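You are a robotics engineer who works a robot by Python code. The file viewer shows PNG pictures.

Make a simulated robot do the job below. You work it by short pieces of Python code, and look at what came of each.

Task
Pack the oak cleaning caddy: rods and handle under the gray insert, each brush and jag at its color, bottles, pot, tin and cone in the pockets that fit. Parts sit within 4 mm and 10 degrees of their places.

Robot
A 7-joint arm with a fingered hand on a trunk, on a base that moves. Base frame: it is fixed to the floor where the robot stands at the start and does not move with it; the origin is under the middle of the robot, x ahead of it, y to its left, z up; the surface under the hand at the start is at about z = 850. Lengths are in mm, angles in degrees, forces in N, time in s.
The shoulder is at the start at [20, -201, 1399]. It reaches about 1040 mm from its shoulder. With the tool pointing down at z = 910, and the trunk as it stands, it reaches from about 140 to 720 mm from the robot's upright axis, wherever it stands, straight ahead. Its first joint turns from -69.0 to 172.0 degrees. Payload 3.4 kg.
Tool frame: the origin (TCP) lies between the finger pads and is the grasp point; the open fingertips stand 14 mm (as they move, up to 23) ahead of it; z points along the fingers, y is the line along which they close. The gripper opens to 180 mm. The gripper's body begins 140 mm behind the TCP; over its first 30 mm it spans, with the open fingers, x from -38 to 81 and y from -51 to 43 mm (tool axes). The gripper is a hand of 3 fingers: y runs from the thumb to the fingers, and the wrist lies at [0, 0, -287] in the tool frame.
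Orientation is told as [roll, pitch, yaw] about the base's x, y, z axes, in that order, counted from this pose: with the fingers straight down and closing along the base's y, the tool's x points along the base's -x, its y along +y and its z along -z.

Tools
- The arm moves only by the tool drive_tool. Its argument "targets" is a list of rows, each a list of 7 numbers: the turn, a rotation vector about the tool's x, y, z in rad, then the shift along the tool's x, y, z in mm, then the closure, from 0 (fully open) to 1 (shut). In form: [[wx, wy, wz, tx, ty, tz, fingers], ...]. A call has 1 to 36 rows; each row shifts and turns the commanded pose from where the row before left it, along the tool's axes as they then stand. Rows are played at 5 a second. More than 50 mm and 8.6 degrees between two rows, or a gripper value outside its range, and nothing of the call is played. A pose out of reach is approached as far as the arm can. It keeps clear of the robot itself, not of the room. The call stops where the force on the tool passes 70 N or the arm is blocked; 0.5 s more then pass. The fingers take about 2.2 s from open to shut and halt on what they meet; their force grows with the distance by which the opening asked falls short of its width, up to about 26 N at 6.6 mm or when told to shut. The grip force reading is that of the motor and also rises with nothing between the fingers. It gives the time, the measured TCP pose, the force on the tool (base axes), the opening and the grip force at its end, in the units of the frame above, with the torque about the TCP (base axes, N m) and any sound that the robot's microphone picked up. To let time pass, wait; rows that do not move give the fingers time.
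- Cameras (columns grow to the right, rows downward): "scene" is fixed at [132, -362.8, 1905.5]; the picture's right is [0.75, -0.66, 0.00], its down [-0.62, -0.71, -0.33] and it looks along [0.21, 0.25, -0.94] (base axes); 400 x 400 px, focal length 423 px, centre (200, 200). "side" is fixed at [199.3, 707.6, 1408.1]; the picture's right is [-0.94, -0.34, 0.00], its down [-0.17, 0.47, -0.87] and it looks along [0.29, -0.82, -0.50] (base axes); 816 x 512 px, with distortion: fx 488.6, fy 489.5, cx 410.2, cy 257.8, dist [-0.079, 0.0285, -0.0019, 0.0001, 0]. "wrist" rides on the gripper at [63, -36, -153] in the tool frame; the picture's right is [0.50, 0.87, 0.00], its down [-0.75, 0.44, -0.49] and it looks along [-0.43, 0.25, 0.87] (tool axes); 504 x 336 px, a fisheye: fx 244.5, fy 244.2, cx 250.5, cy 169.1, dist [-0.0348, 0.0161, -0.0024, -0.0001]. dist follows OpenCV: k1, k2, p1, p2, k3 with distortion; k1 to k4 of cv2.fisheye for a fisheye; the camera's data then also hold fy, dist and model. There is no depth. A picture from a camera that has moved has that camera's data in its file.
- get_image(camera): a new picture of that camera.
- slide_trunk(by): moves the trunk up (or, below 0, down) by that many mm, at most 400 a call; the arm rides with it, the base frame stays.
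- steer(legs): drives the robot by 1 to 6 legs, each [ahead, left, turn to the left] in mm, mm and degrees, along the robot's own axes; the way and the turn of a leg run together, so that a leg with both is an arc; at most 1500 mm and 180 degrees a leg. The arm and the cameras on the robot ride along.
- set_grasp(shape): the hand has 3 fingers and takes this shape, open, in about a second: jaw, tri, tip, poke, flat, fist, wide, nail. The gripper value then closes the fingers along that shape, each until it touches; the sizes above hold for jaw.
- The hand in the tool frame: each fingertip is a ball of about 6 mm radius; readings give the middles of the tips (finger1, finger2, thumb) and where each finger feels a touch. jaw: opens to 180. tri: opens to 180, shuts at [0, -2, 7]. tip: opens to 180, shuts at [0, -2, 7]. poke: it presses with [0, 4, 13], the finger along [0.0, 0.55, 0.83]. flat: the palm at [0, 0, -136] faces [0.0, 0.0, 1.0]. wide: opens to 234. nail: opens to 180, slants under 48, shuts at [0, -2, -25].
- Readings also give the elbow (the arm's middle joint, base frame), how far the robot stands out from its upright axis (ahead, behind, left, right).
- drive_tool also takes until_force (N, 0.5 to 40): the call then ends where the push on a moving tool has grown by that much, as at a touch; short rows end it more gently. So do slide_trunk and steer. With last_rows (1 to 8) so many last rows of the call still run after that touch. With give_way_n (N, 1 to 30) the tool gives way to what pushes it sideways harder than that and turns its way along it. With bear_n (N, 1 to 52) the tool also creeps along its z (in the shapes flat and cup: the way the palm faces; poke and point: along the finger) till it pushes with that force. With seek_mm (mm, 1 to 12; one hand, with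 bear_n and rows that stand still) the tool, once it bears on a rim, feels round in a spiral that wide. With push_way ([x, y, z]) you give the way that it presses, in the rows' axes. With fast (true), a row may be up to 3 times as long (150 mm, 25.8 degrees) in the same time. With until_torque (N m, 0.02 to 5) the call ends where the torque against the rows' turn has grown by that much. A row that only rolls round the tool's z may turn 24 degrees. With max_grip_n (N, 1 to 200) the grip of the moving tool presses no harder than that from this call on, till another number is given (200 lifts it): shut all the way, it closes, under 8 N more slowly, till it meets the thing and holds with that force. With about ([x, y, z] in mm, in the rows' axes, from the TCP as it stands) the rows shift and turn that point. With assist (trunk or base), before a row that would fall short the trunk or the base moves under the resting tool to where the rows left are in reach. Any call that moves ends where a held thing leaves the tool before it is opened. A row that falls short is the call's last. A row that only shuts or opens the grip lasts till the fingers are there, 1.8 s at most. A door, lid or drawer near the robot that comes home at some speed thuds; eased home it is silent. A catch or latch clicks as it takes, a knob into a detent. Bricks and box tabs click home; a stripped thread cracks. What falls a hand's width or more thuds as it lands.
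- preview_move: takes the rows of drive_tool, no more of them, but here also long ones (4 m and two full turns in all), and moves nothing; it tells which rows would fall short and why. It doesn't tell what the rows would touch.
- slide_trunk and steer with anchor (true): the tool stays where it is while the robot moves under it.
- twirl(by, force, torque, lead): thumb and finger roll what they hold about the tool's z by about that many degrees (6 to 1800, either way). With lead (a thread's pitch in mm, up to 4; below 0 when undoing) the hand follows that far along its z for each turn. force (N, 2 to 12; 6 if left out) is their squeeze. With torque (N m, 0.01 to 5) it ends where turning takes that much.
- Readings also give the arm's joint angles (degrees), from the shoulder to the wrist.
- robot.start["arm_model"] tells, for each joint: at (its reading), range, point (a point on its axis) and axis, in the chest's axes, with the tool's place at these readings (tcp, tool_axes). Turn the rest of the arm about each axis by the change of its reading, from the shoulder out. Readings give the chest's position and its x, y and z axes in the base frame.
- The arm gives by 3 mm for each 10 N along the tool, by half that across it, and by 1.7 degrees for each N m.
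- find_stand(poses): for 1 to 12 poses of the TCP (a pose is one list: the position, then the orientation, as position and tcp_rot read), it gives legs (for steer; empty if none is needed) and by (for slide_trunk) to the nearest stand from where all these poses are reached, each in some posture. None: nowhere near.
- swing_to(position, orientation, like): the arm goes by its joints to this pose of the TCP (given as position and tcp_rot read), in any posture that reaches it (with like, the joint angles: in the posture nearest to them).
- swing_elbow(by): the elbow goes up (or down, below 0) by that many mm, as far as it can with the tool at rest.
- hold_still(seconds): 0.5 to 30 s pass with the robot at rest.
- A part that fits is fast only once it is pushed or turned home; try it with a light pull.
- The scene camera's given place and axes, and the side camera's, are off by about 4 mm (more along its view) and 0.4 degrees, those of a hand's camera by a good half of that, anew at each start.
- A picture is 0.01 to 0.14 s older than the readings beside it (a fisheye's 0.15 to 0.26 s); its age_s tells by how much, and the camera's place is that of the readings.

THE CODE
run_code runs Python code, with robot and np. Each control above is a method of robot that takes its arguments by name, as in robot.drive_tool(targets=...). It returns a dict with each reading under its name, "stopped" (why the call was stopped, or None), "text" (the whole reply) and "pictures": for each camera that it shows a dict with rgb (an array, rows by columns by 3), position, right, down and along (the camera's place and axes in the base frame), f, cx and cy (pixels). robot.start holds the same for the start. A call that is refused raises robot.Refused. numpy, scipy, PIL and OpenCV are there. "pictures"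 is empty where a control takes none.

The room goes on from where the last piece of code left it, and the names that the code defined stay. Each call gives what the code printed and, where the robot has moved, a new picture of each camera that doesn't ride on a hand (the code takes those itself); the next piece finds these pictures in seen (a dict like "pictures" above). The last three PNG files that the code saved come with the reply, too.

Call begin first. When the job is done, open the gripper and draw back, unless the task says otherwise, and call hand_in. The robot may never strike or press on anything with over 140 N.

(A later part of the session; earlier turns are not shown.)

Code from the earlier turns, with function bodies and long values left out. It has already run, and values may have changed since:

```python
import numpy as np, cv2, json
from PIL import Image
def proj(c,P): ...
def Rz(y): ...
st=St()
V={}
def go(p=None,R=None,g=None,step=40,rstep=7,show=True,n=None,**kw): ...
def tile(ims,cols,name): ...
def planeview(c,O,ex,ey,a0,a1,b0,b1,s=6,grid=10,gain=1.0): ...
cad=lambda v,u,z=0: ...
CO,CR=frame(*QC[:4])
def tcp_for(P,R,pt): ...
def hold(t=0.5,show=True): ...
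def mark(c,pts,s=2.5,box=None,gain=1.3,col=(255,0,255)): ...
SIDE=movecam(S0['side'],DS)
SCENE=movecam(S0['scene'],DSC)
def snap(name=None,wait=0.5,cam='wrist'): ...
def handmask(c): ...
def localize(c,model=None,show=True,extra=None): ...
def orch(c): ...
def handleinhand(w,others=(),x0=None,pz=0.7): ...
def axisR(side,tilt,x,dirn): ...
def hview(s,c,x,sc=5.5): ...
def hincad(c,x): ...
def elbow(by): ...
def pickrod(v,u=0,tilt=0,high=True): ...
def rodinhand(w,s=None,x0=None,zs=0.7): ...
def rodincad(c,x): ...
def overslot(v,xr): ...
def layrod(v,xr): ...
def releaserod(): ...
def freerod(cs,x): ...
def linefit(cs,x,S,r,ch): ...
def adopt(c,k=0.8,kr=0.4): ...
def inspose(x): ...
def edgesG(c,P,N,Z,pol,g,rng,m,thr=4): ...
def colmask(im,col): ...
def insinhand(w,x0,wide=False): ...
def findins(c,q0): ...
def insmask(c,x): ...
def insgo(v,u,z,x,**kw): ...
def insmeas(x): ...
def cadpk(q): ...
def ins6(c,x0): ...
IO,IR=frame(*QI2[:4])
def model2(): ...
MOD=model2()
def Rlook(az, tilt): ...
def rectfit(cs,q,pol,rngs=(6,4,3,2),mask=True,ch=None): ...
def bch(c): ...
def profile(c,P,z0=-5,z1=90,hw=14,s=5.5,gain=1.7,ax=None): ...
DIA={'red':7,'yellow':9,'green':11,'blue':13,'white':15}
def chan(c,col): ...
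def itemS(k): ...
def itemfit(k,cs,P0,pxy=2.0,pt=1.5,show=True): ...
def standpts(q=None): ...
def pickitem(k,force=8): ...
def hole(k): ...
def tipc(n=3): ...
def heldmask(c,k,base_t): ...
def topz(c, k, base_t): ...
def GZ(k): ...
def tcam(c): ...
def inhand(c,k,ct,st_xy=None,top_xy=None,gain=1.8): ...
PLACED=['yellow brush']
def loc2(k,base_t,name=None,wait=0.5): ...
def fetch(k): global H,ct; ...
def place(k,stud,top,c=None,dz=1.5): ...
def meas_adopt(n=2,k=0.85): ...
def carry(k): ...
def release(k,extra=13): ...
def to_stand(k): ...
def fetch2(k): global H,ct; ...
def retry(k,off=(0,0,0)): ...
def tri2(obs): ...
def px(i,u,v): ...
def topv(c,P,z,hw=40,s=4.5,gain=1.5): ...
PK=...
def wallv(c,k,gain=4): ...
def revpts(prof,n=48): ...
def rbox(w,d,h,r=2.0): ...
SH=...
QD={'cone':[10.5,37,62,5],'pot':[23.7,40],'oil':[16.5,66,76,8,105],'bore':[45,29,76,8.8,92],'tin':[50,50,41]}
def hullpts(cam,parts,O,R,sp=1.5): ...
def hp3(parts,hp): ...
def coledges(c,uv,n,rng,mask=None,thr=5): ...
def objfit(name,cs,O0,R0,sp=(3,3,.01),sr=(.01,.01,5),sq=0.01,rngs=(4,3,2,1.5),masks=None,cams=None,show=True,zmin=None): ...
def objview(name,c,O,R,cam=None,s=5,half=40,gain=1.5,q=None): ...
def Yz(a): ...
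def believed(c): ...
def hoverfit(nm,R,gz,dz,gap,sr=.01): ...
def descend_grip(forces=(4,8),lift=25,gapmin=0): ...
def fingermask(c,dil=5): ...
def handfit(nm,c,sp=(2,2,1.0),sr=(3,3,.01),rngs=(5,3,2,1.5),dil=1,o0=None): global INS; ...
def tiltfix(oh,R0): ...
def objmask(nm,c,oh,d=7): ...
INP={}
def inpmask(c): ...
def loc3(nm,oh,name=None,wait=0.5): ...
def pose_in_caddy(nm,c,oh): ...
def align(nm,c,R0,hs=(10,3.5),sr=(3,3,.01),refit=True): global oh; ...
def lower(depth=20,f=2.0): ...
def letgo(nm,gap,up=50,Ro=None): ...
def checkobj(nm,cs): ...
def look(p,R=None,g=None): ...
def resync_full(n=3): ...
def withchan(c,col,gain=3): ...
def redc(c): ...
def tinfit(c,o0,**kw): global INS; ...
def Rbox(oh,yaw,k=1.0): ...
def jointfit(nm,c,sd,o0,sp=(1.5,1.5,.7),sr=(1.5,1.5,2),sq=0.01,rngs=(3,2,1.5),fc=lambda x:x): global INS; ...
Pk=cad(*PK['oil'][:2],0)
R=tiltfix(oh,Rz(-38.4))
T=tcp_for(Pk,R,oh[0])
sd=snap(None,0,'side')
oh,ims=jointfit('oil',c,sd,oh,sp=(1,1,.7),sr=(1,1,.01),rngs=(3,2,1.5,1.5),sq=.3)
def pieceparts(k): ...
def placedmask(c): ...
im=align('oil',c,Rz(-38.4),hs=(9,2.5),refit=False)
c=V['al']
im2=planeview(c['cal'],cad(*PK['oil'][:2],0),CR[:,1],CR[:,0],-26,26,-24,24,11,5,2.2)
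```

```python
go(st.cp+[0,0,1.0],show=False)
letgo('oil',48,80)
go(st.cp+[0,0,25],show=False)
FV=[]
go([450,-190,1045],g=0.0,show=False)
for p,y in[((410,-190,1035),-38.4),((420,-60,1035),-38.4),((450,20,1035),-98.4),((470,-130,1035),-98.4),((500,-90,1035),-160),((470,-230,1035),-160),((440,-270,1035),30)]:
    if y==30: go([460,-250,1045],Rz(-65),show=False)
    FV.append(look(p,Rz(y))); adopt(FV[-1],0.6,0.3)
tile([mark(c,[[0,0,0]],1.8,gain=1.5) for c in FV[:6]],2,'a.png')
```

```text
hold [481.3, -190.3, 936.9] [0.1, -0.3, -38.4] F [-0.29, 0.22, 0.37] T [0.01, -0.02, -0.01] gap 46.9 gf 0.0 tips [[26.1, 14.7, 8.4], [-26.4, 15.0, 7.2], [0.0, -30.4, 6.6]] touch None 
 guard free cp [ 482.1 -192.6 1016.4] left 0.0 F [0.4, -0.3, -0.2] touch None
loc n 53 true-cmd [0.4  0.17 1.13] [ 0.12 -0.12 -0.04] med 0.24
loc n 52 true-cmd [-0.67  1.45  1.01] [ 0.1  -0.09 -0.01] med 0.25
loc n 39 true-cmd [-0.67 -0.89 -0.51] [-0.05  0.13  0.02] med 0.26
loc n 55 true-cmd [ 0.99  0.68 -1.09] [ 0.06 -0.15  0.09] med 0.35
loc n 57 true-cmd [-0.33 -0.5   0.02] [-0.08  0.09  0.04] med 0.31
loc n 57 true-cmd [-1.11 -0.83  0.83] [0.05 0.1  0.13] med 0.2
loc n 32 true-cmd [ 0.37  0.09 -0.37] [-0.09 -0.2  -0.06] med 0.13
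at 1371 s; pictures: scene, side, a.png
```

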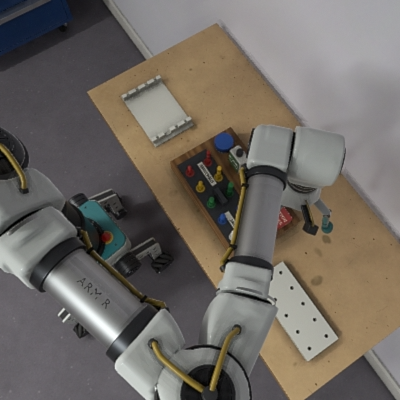

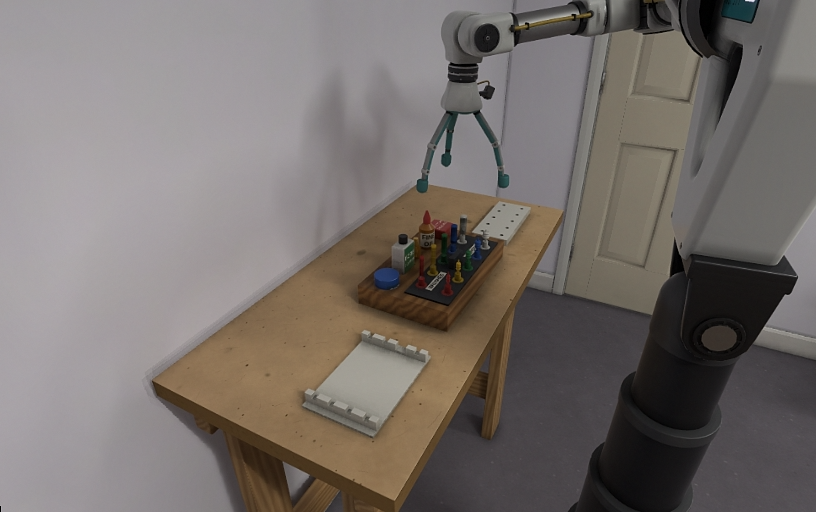

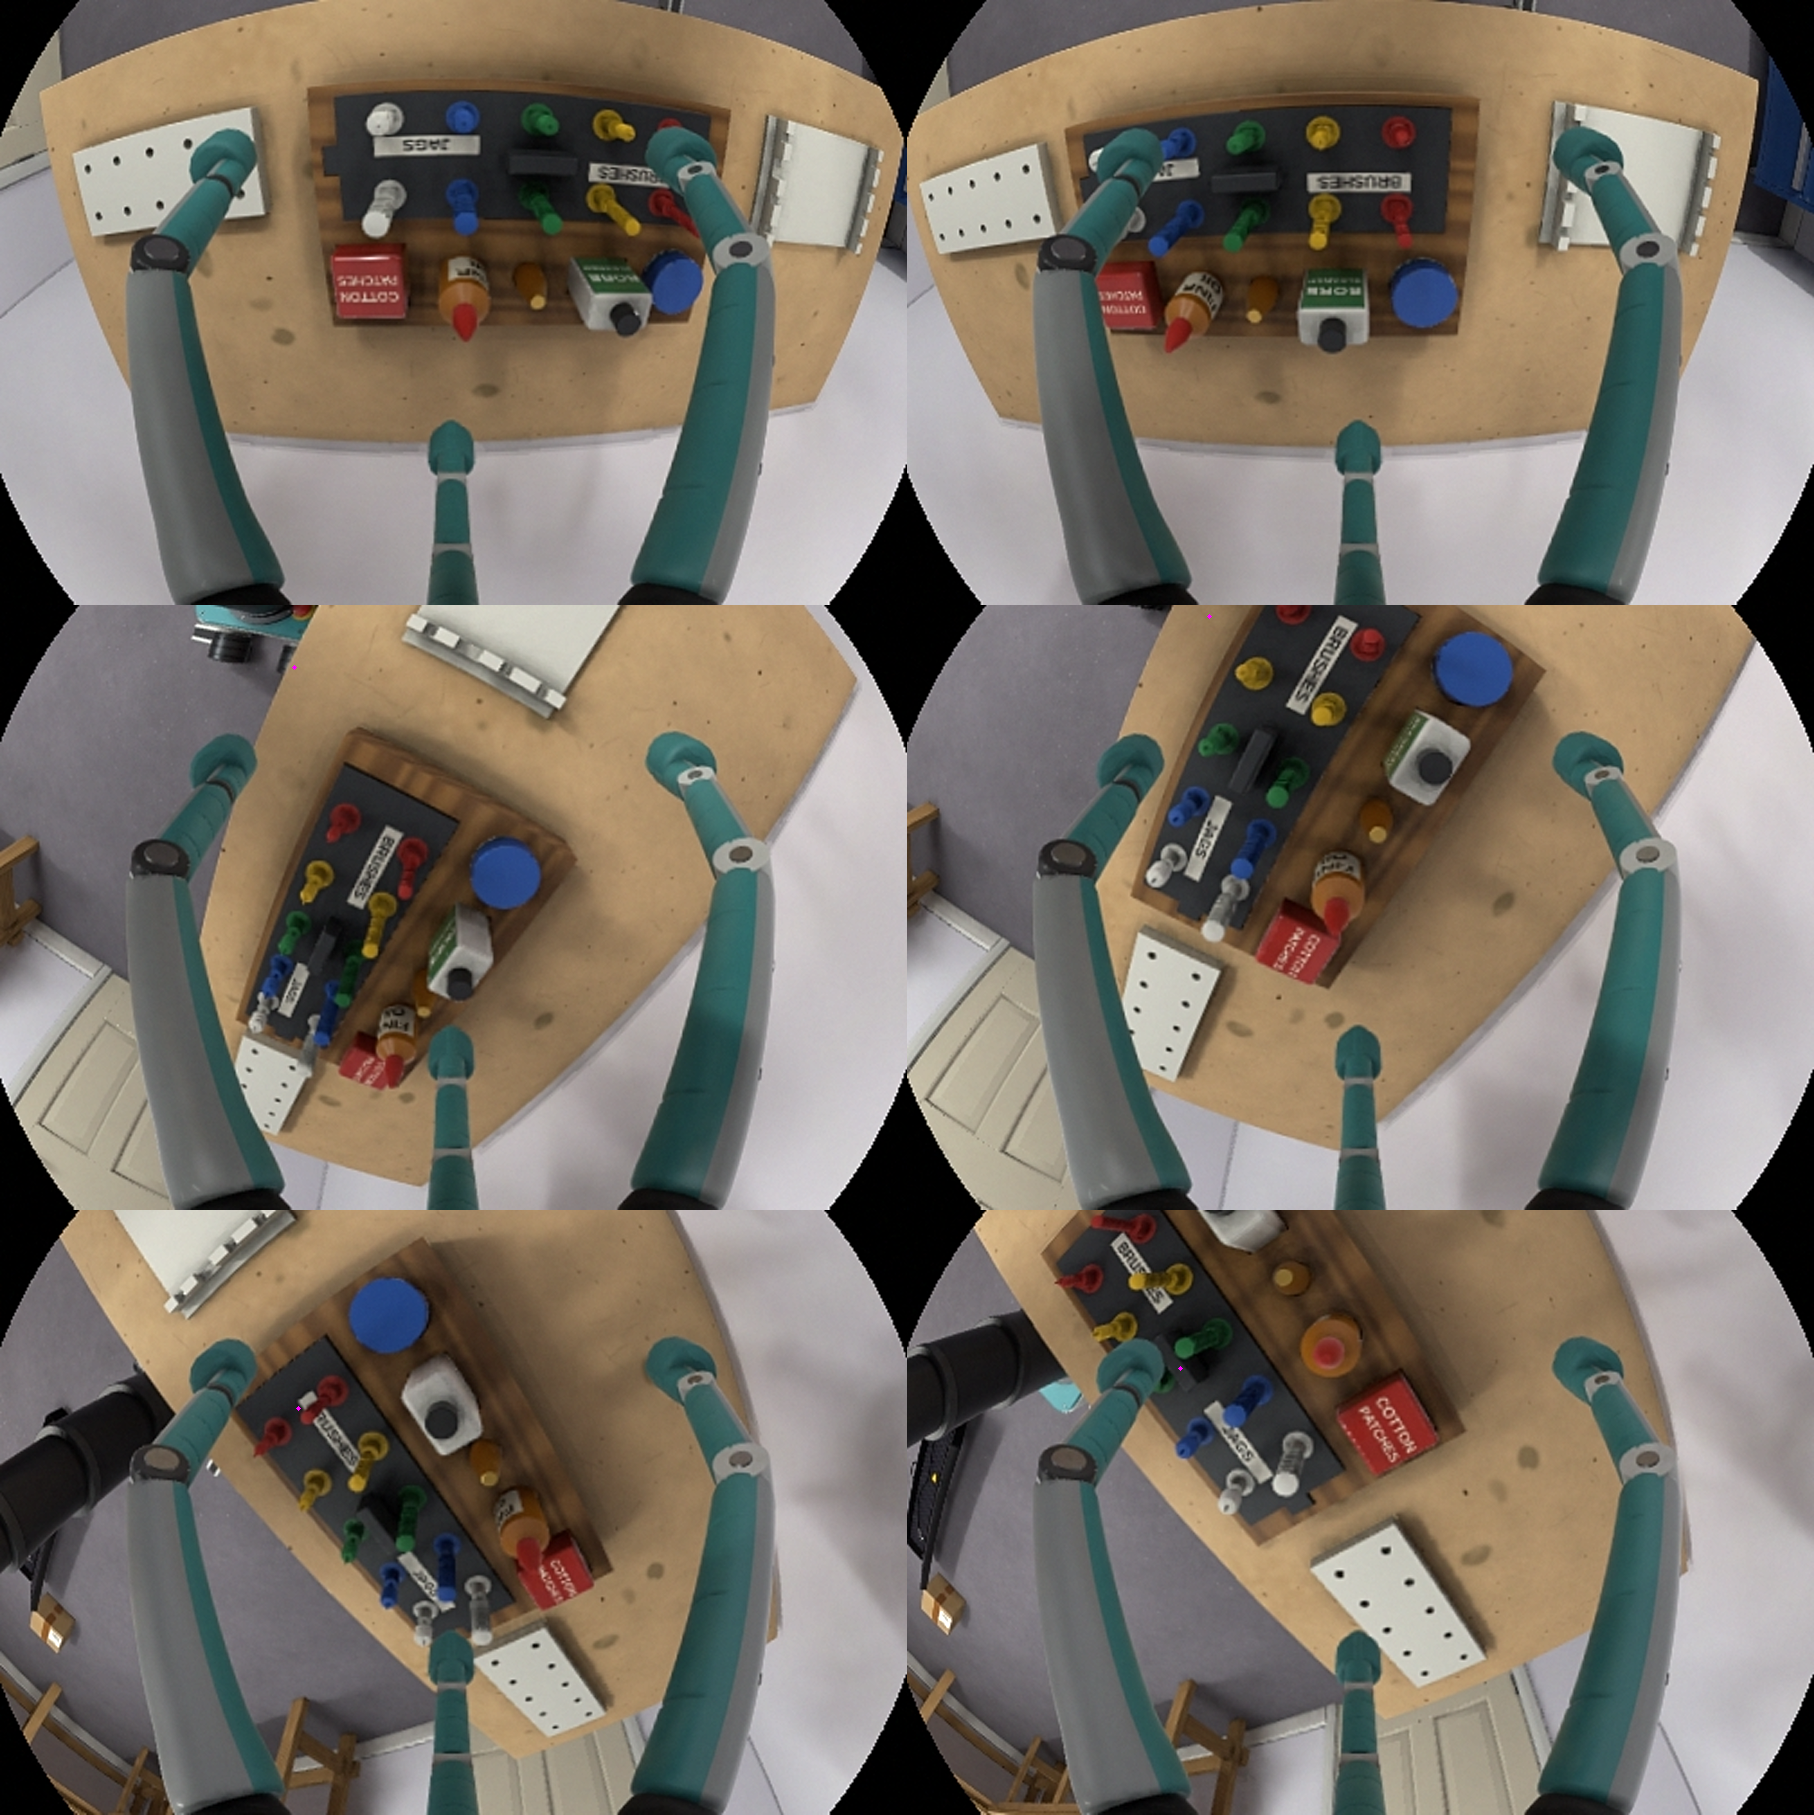

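```python
def othersmask(c,skip):
    m=np.zeros(c['rgb'].shape[:2],np.uint8); C=c['cal']['position']
    items=[(kk,pieceparts(kk),hole(kk),np.eye(3)) for kk in PLACED]+[(nm,SH[nm](QD[nm]),*INP[nm]) for nm in INP]
    me=[i for i in items if i[0]==skip][0]; dme=np.linalg.norm((me[2]-C)[:2])
    for kk,parts,O,R in items:
        if kk==skip or np.linalg.norm((O-C)[:2])>dme: continue
        for Pt in parts:
            uv=proj(c['cal'],Pt@R.T+O)
            if np.abs(uv).max()<2000: cv2.fillConvexPoly(m,cv2.convexHull(uv.round().astype(np.int32)),1)
    return cv2.dilate(m,np.ones((5,5),np.uint8))|handmask(c)
QD['oil'][0]=16.7
for nm in ['bore','oil','pot','tin','cone']:
    O,R=objfit(nm,FV,*INP[nm],sp=(2,2,3),sr=(3,3,3 if nm in('tin','bore') else .01),zmin=21,show=False,rngs=(3,2,1.5),masks=[othersmask(c,nm) for c in FV])
    Rr=CR.T@R; print(nm,'base in pocket',(CR.T@(O-cad(*PK[nm][:2],0))).round(1),'tilt',np.degrees(Rr[:2,2]).round(1),'yaw',np.degrees(np.arctan2(Rr[1,0],Rr[0,0])).round(1) if nm in('tin','bore') else '')
for k in PLACED:
    SH[k]=(lambda q,k=k:[pieceparts(k)[1]]); QD[k]=[0.]
    O,R=objfit(k,FV,hole(k),np.eye(3),sp=(.5,.5,3),sr=(4,4,.01),show=False,rngs=(2.5,1.5),masks=[othersmask(c,k) for c in FV])
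    print(k,(IR.T@(O-hole(k))).round(1),'tilt',np.degrees((IR.T@R)[:2,2]).round(1))
P=np.vstack([np.vstack(pieceparts(k))[::3]+hole(k) for k in PLACED])
Image.fromarray(mark(FV[0],[hole(k)+[0,0,61.5 if 'brush' in k else 46] for k in PLACED],4,(150,30,420,200),1.5)).save('a.png')
```

```text
bore base in pocket [ -0.5   0.4 -20. ] tilt [-0.3 -0.3] yaw 89.7
oil base in pocket [ -0.9  -0.2 -18.9] tilt [-0.   0.4] yaw 
pot base in pocket [ -0.3   0.7 -20.5] tilt [-0.7  1.2] yaw 
tin base in pocket [ -0.7   0.6 -19.6] tilt [ 0.4 -2.2] yaw -89.8
cone base in pocket [ -0.1   0.6 -19.5] tilt [-0.2 -0.3] yaw 
yellow brush [0.1 0.1 1.6] tilt [-0.3 -0.3]
white brush [-0.4 -0.1  1. ] tilt [ 0.2 -0.3]
green brush [-0.2 -0.1  1.3] tilt [ 0.1 -0.5]
red brush [ 0.3 -0.1  1.8] tilt [ 0.2 -0.4]
blue brush [-0.   0.1  0.9] tilt [0.1 0.2]
blue jag [-0.  -0.  -1.3] tilt [ 0.3 -0.7]
green jag [ 0.1  0.1 -0.3] tilt [0.3 0. ]
red jag [-0.1  0.1 -0.4] tilt [-0.2 -0.6]
white jag [ 0.2 -0.  -1.5] tilt [-0.7  0.8]
yellow jag [ 0.1  0.2 -0.4] tilt [0.8 0.7]
at 1371 s; pictures: a.png
```

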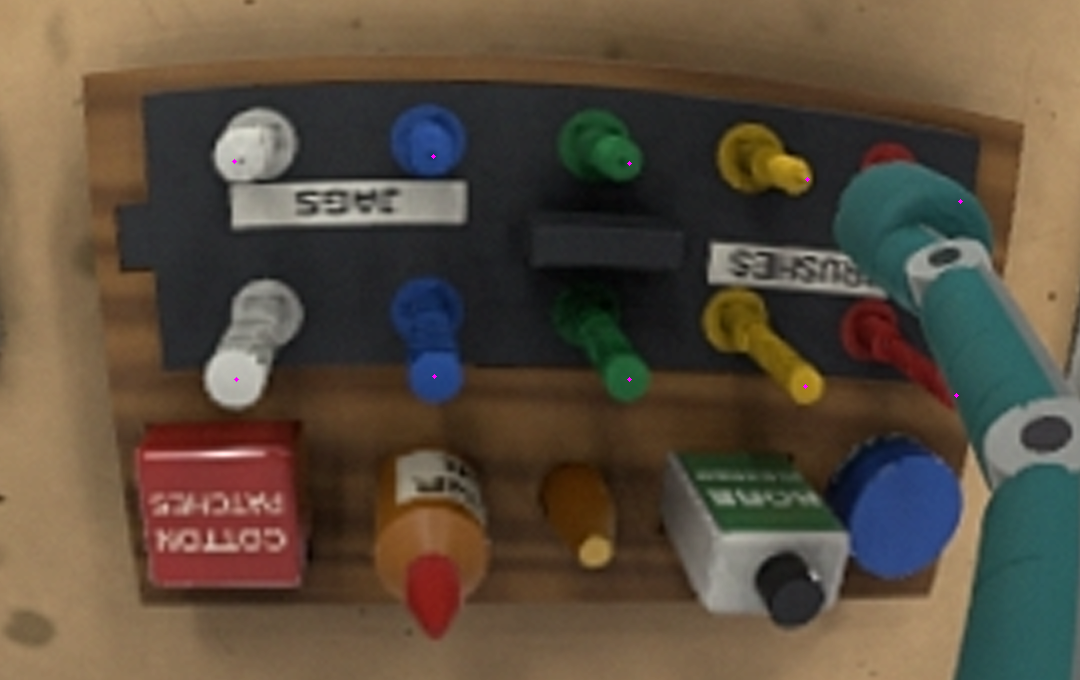

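```python
go([440,-290,1110],show=False); go([340,-480,1130],Rz(0),show=False)
r=hold(2.0); print(r['text'])
sd=snap(None,0,'side'); sc=snap(None,0,'scene')
def cr(im,b,s): return np.clip(cv2.resize(im[b[1]:b[3],b[0]:b[2]],None,fx=s,fy=s,interpolation=cv2.INTER_CUBIC)*1.3,0,255).astype(np.uint8)
tile([cr(SIDE['rgb'],(200,160,590,450),2.3),cr(sd['rgb'],(200,160,590,450),2.3),cr(SCENE['rgb'],(60,0,400,400),2),cr(sc['rgb'],(60,0,400,400),2)],2,'a.png')
print([ (l.get('t'),l[k]) for l in st.log for k in l if 'sound' in k or 'heard' in k][:20])
```

```text
hold [338.8, -480.0, 1126.7] [0.0, -0.3, -0.2] F [-0.09, 0.0, 0.09] T [-0.02, 0.02, 0.04] gap 179.2 gf 0.0 tips [[84.2, 48.4, 6.9], [-84.1, 48.1, 7.3], [-0.2, -94.7, 7.0]] touch None 
t: 1376.1
position: [338.8, -480.0, 1126.7]
tcp_rot: [0.0, -0.3, -0.2]
force: [-0.3, 0.4, -0.2]
mean force: [-0.09, 0.0, 0.09]
torque: [-0.02, 0.02, 0.04]
finger_gap: 179.2
grip_force: 0.0
shape: jaw
fingertips: [[84.2, 48.4, 6.9], [-84.1, 48.1, 7.3], [-0.2, -94.7, 7.0]]
joint angles: [54.3, 108.2, -61.6, 107.4, 98.1, -81.0, -88.4]
elbow: [-14.1, -383.1, 1467.9]
trunk travel left (down, up): [-506.0, 37.0]
robot x, y, heading: [28.9, 193.1, -0.2]
stands out: [402.0, 282.0, 270.0, 779.0]
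chest position: [30.6, 185.2, 1401.5]
chest axes: [[1.0, 0.0014, -0.0017], [-0.0014, 1.0, 0.0068], [0.0017, -0.0068, 1.0]]
[]
at 1376 s; pictures: scene, side, a.png
```

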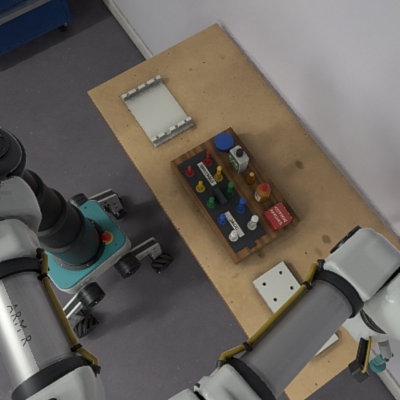

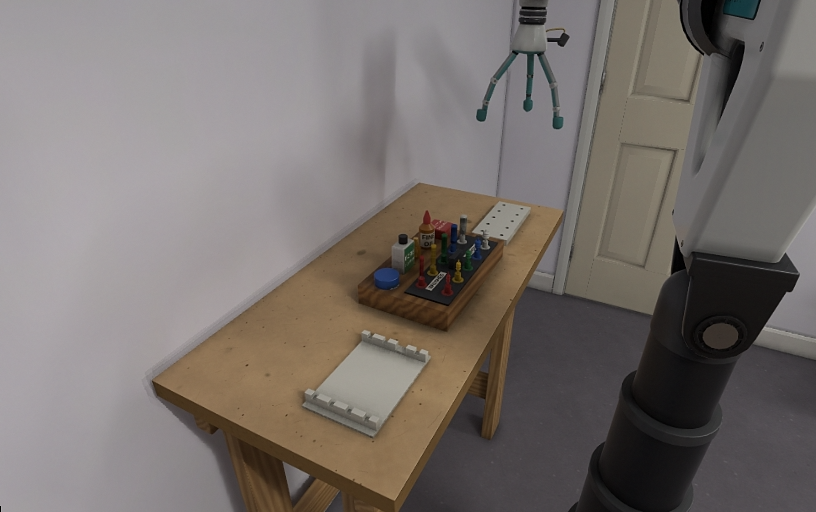

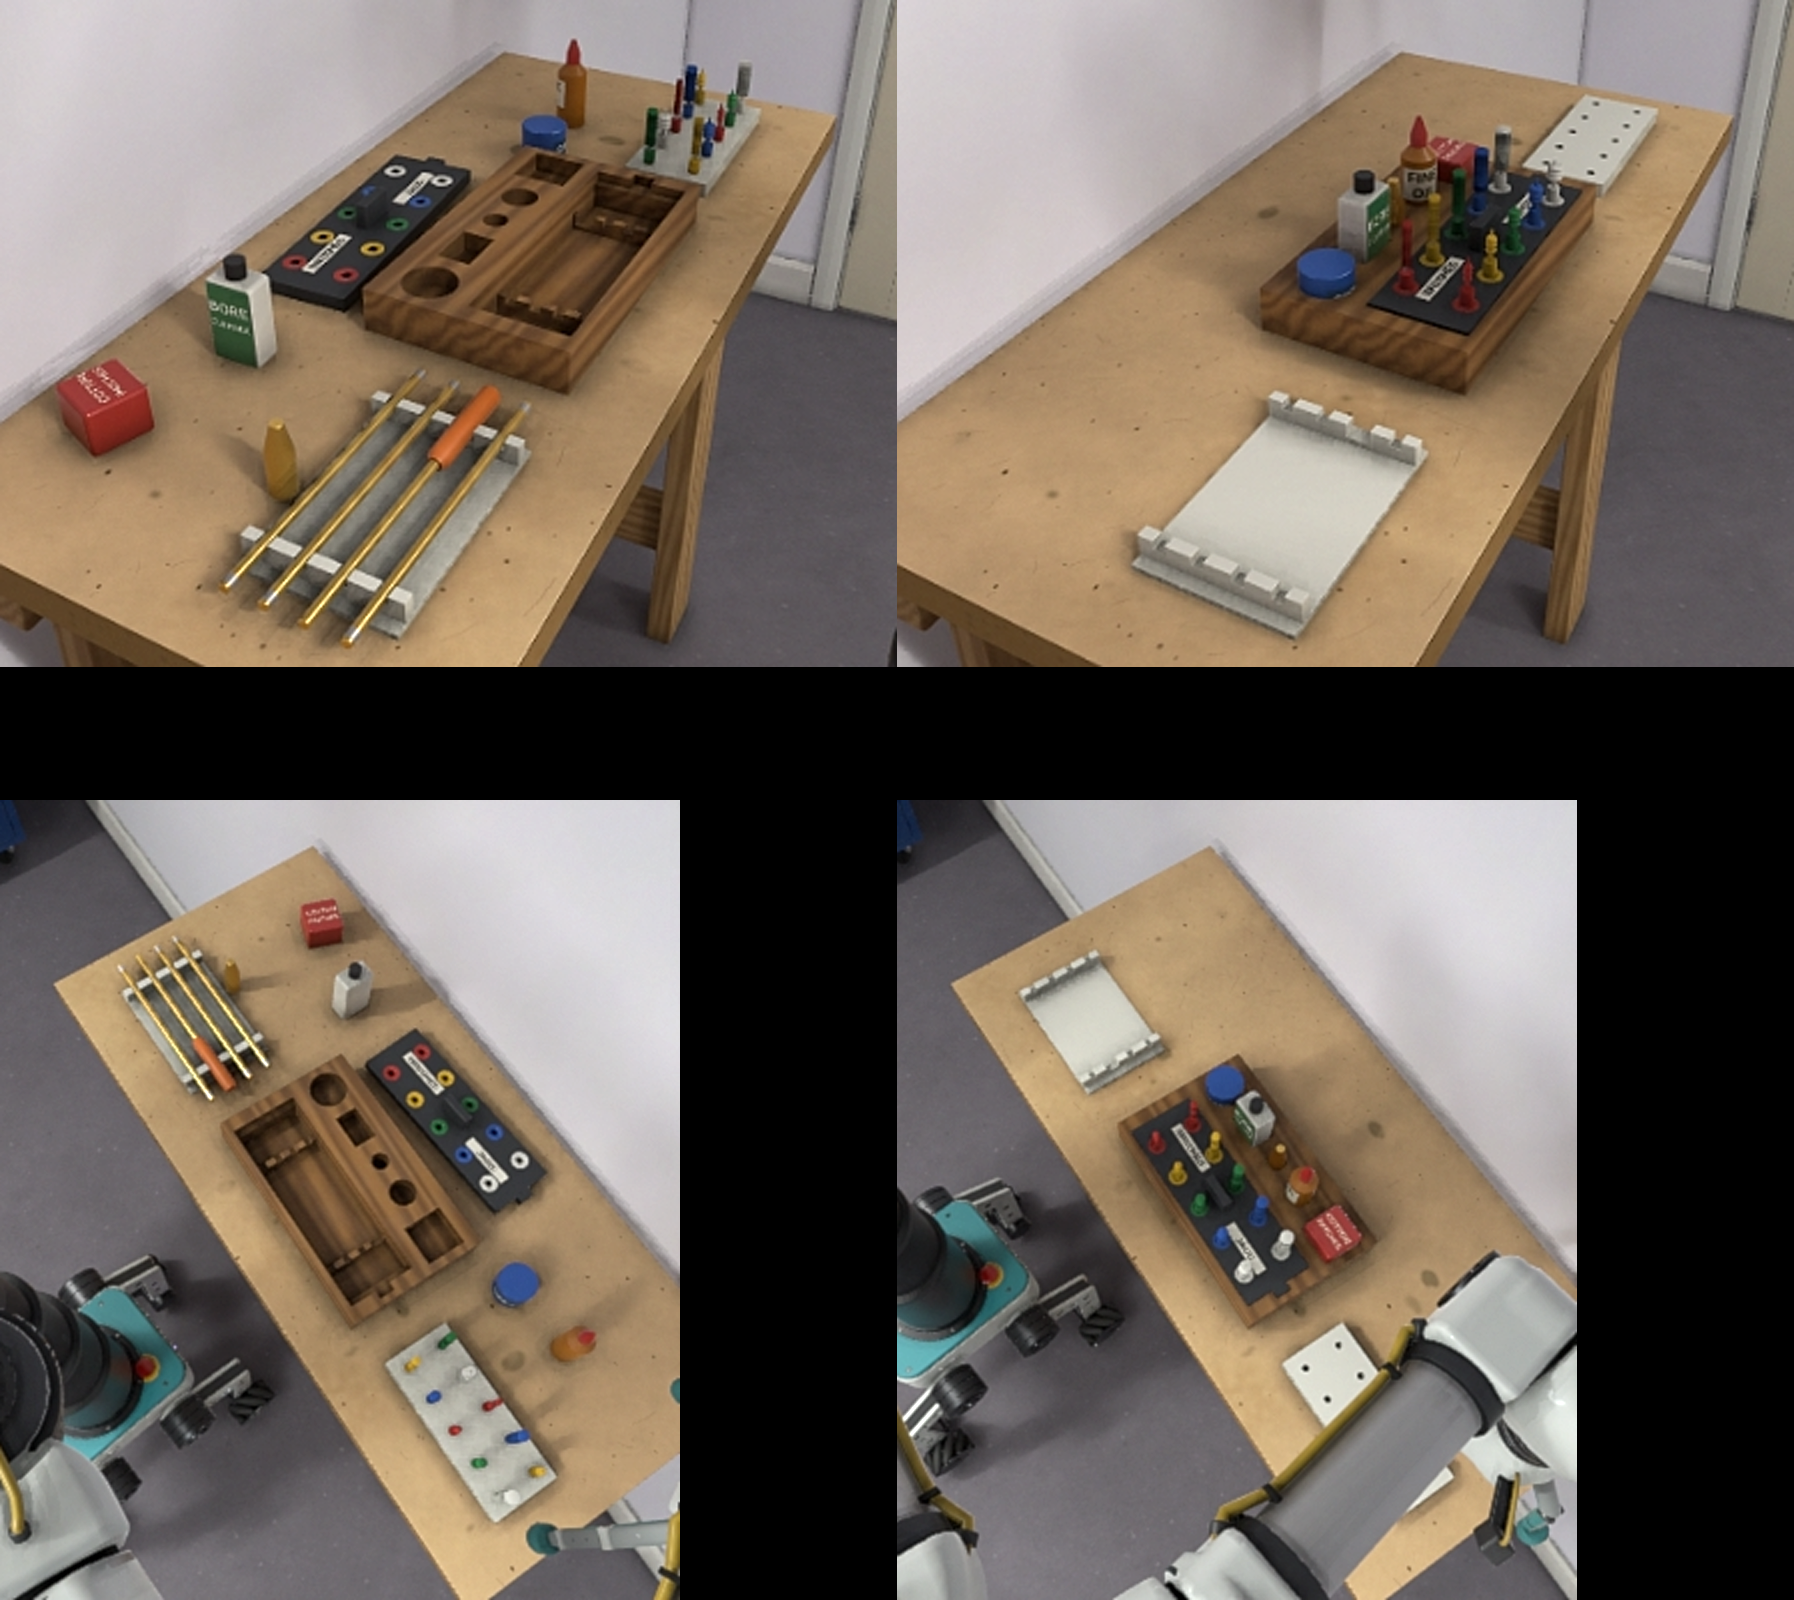

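Request:
hand_in()

```text
Handed in.
```

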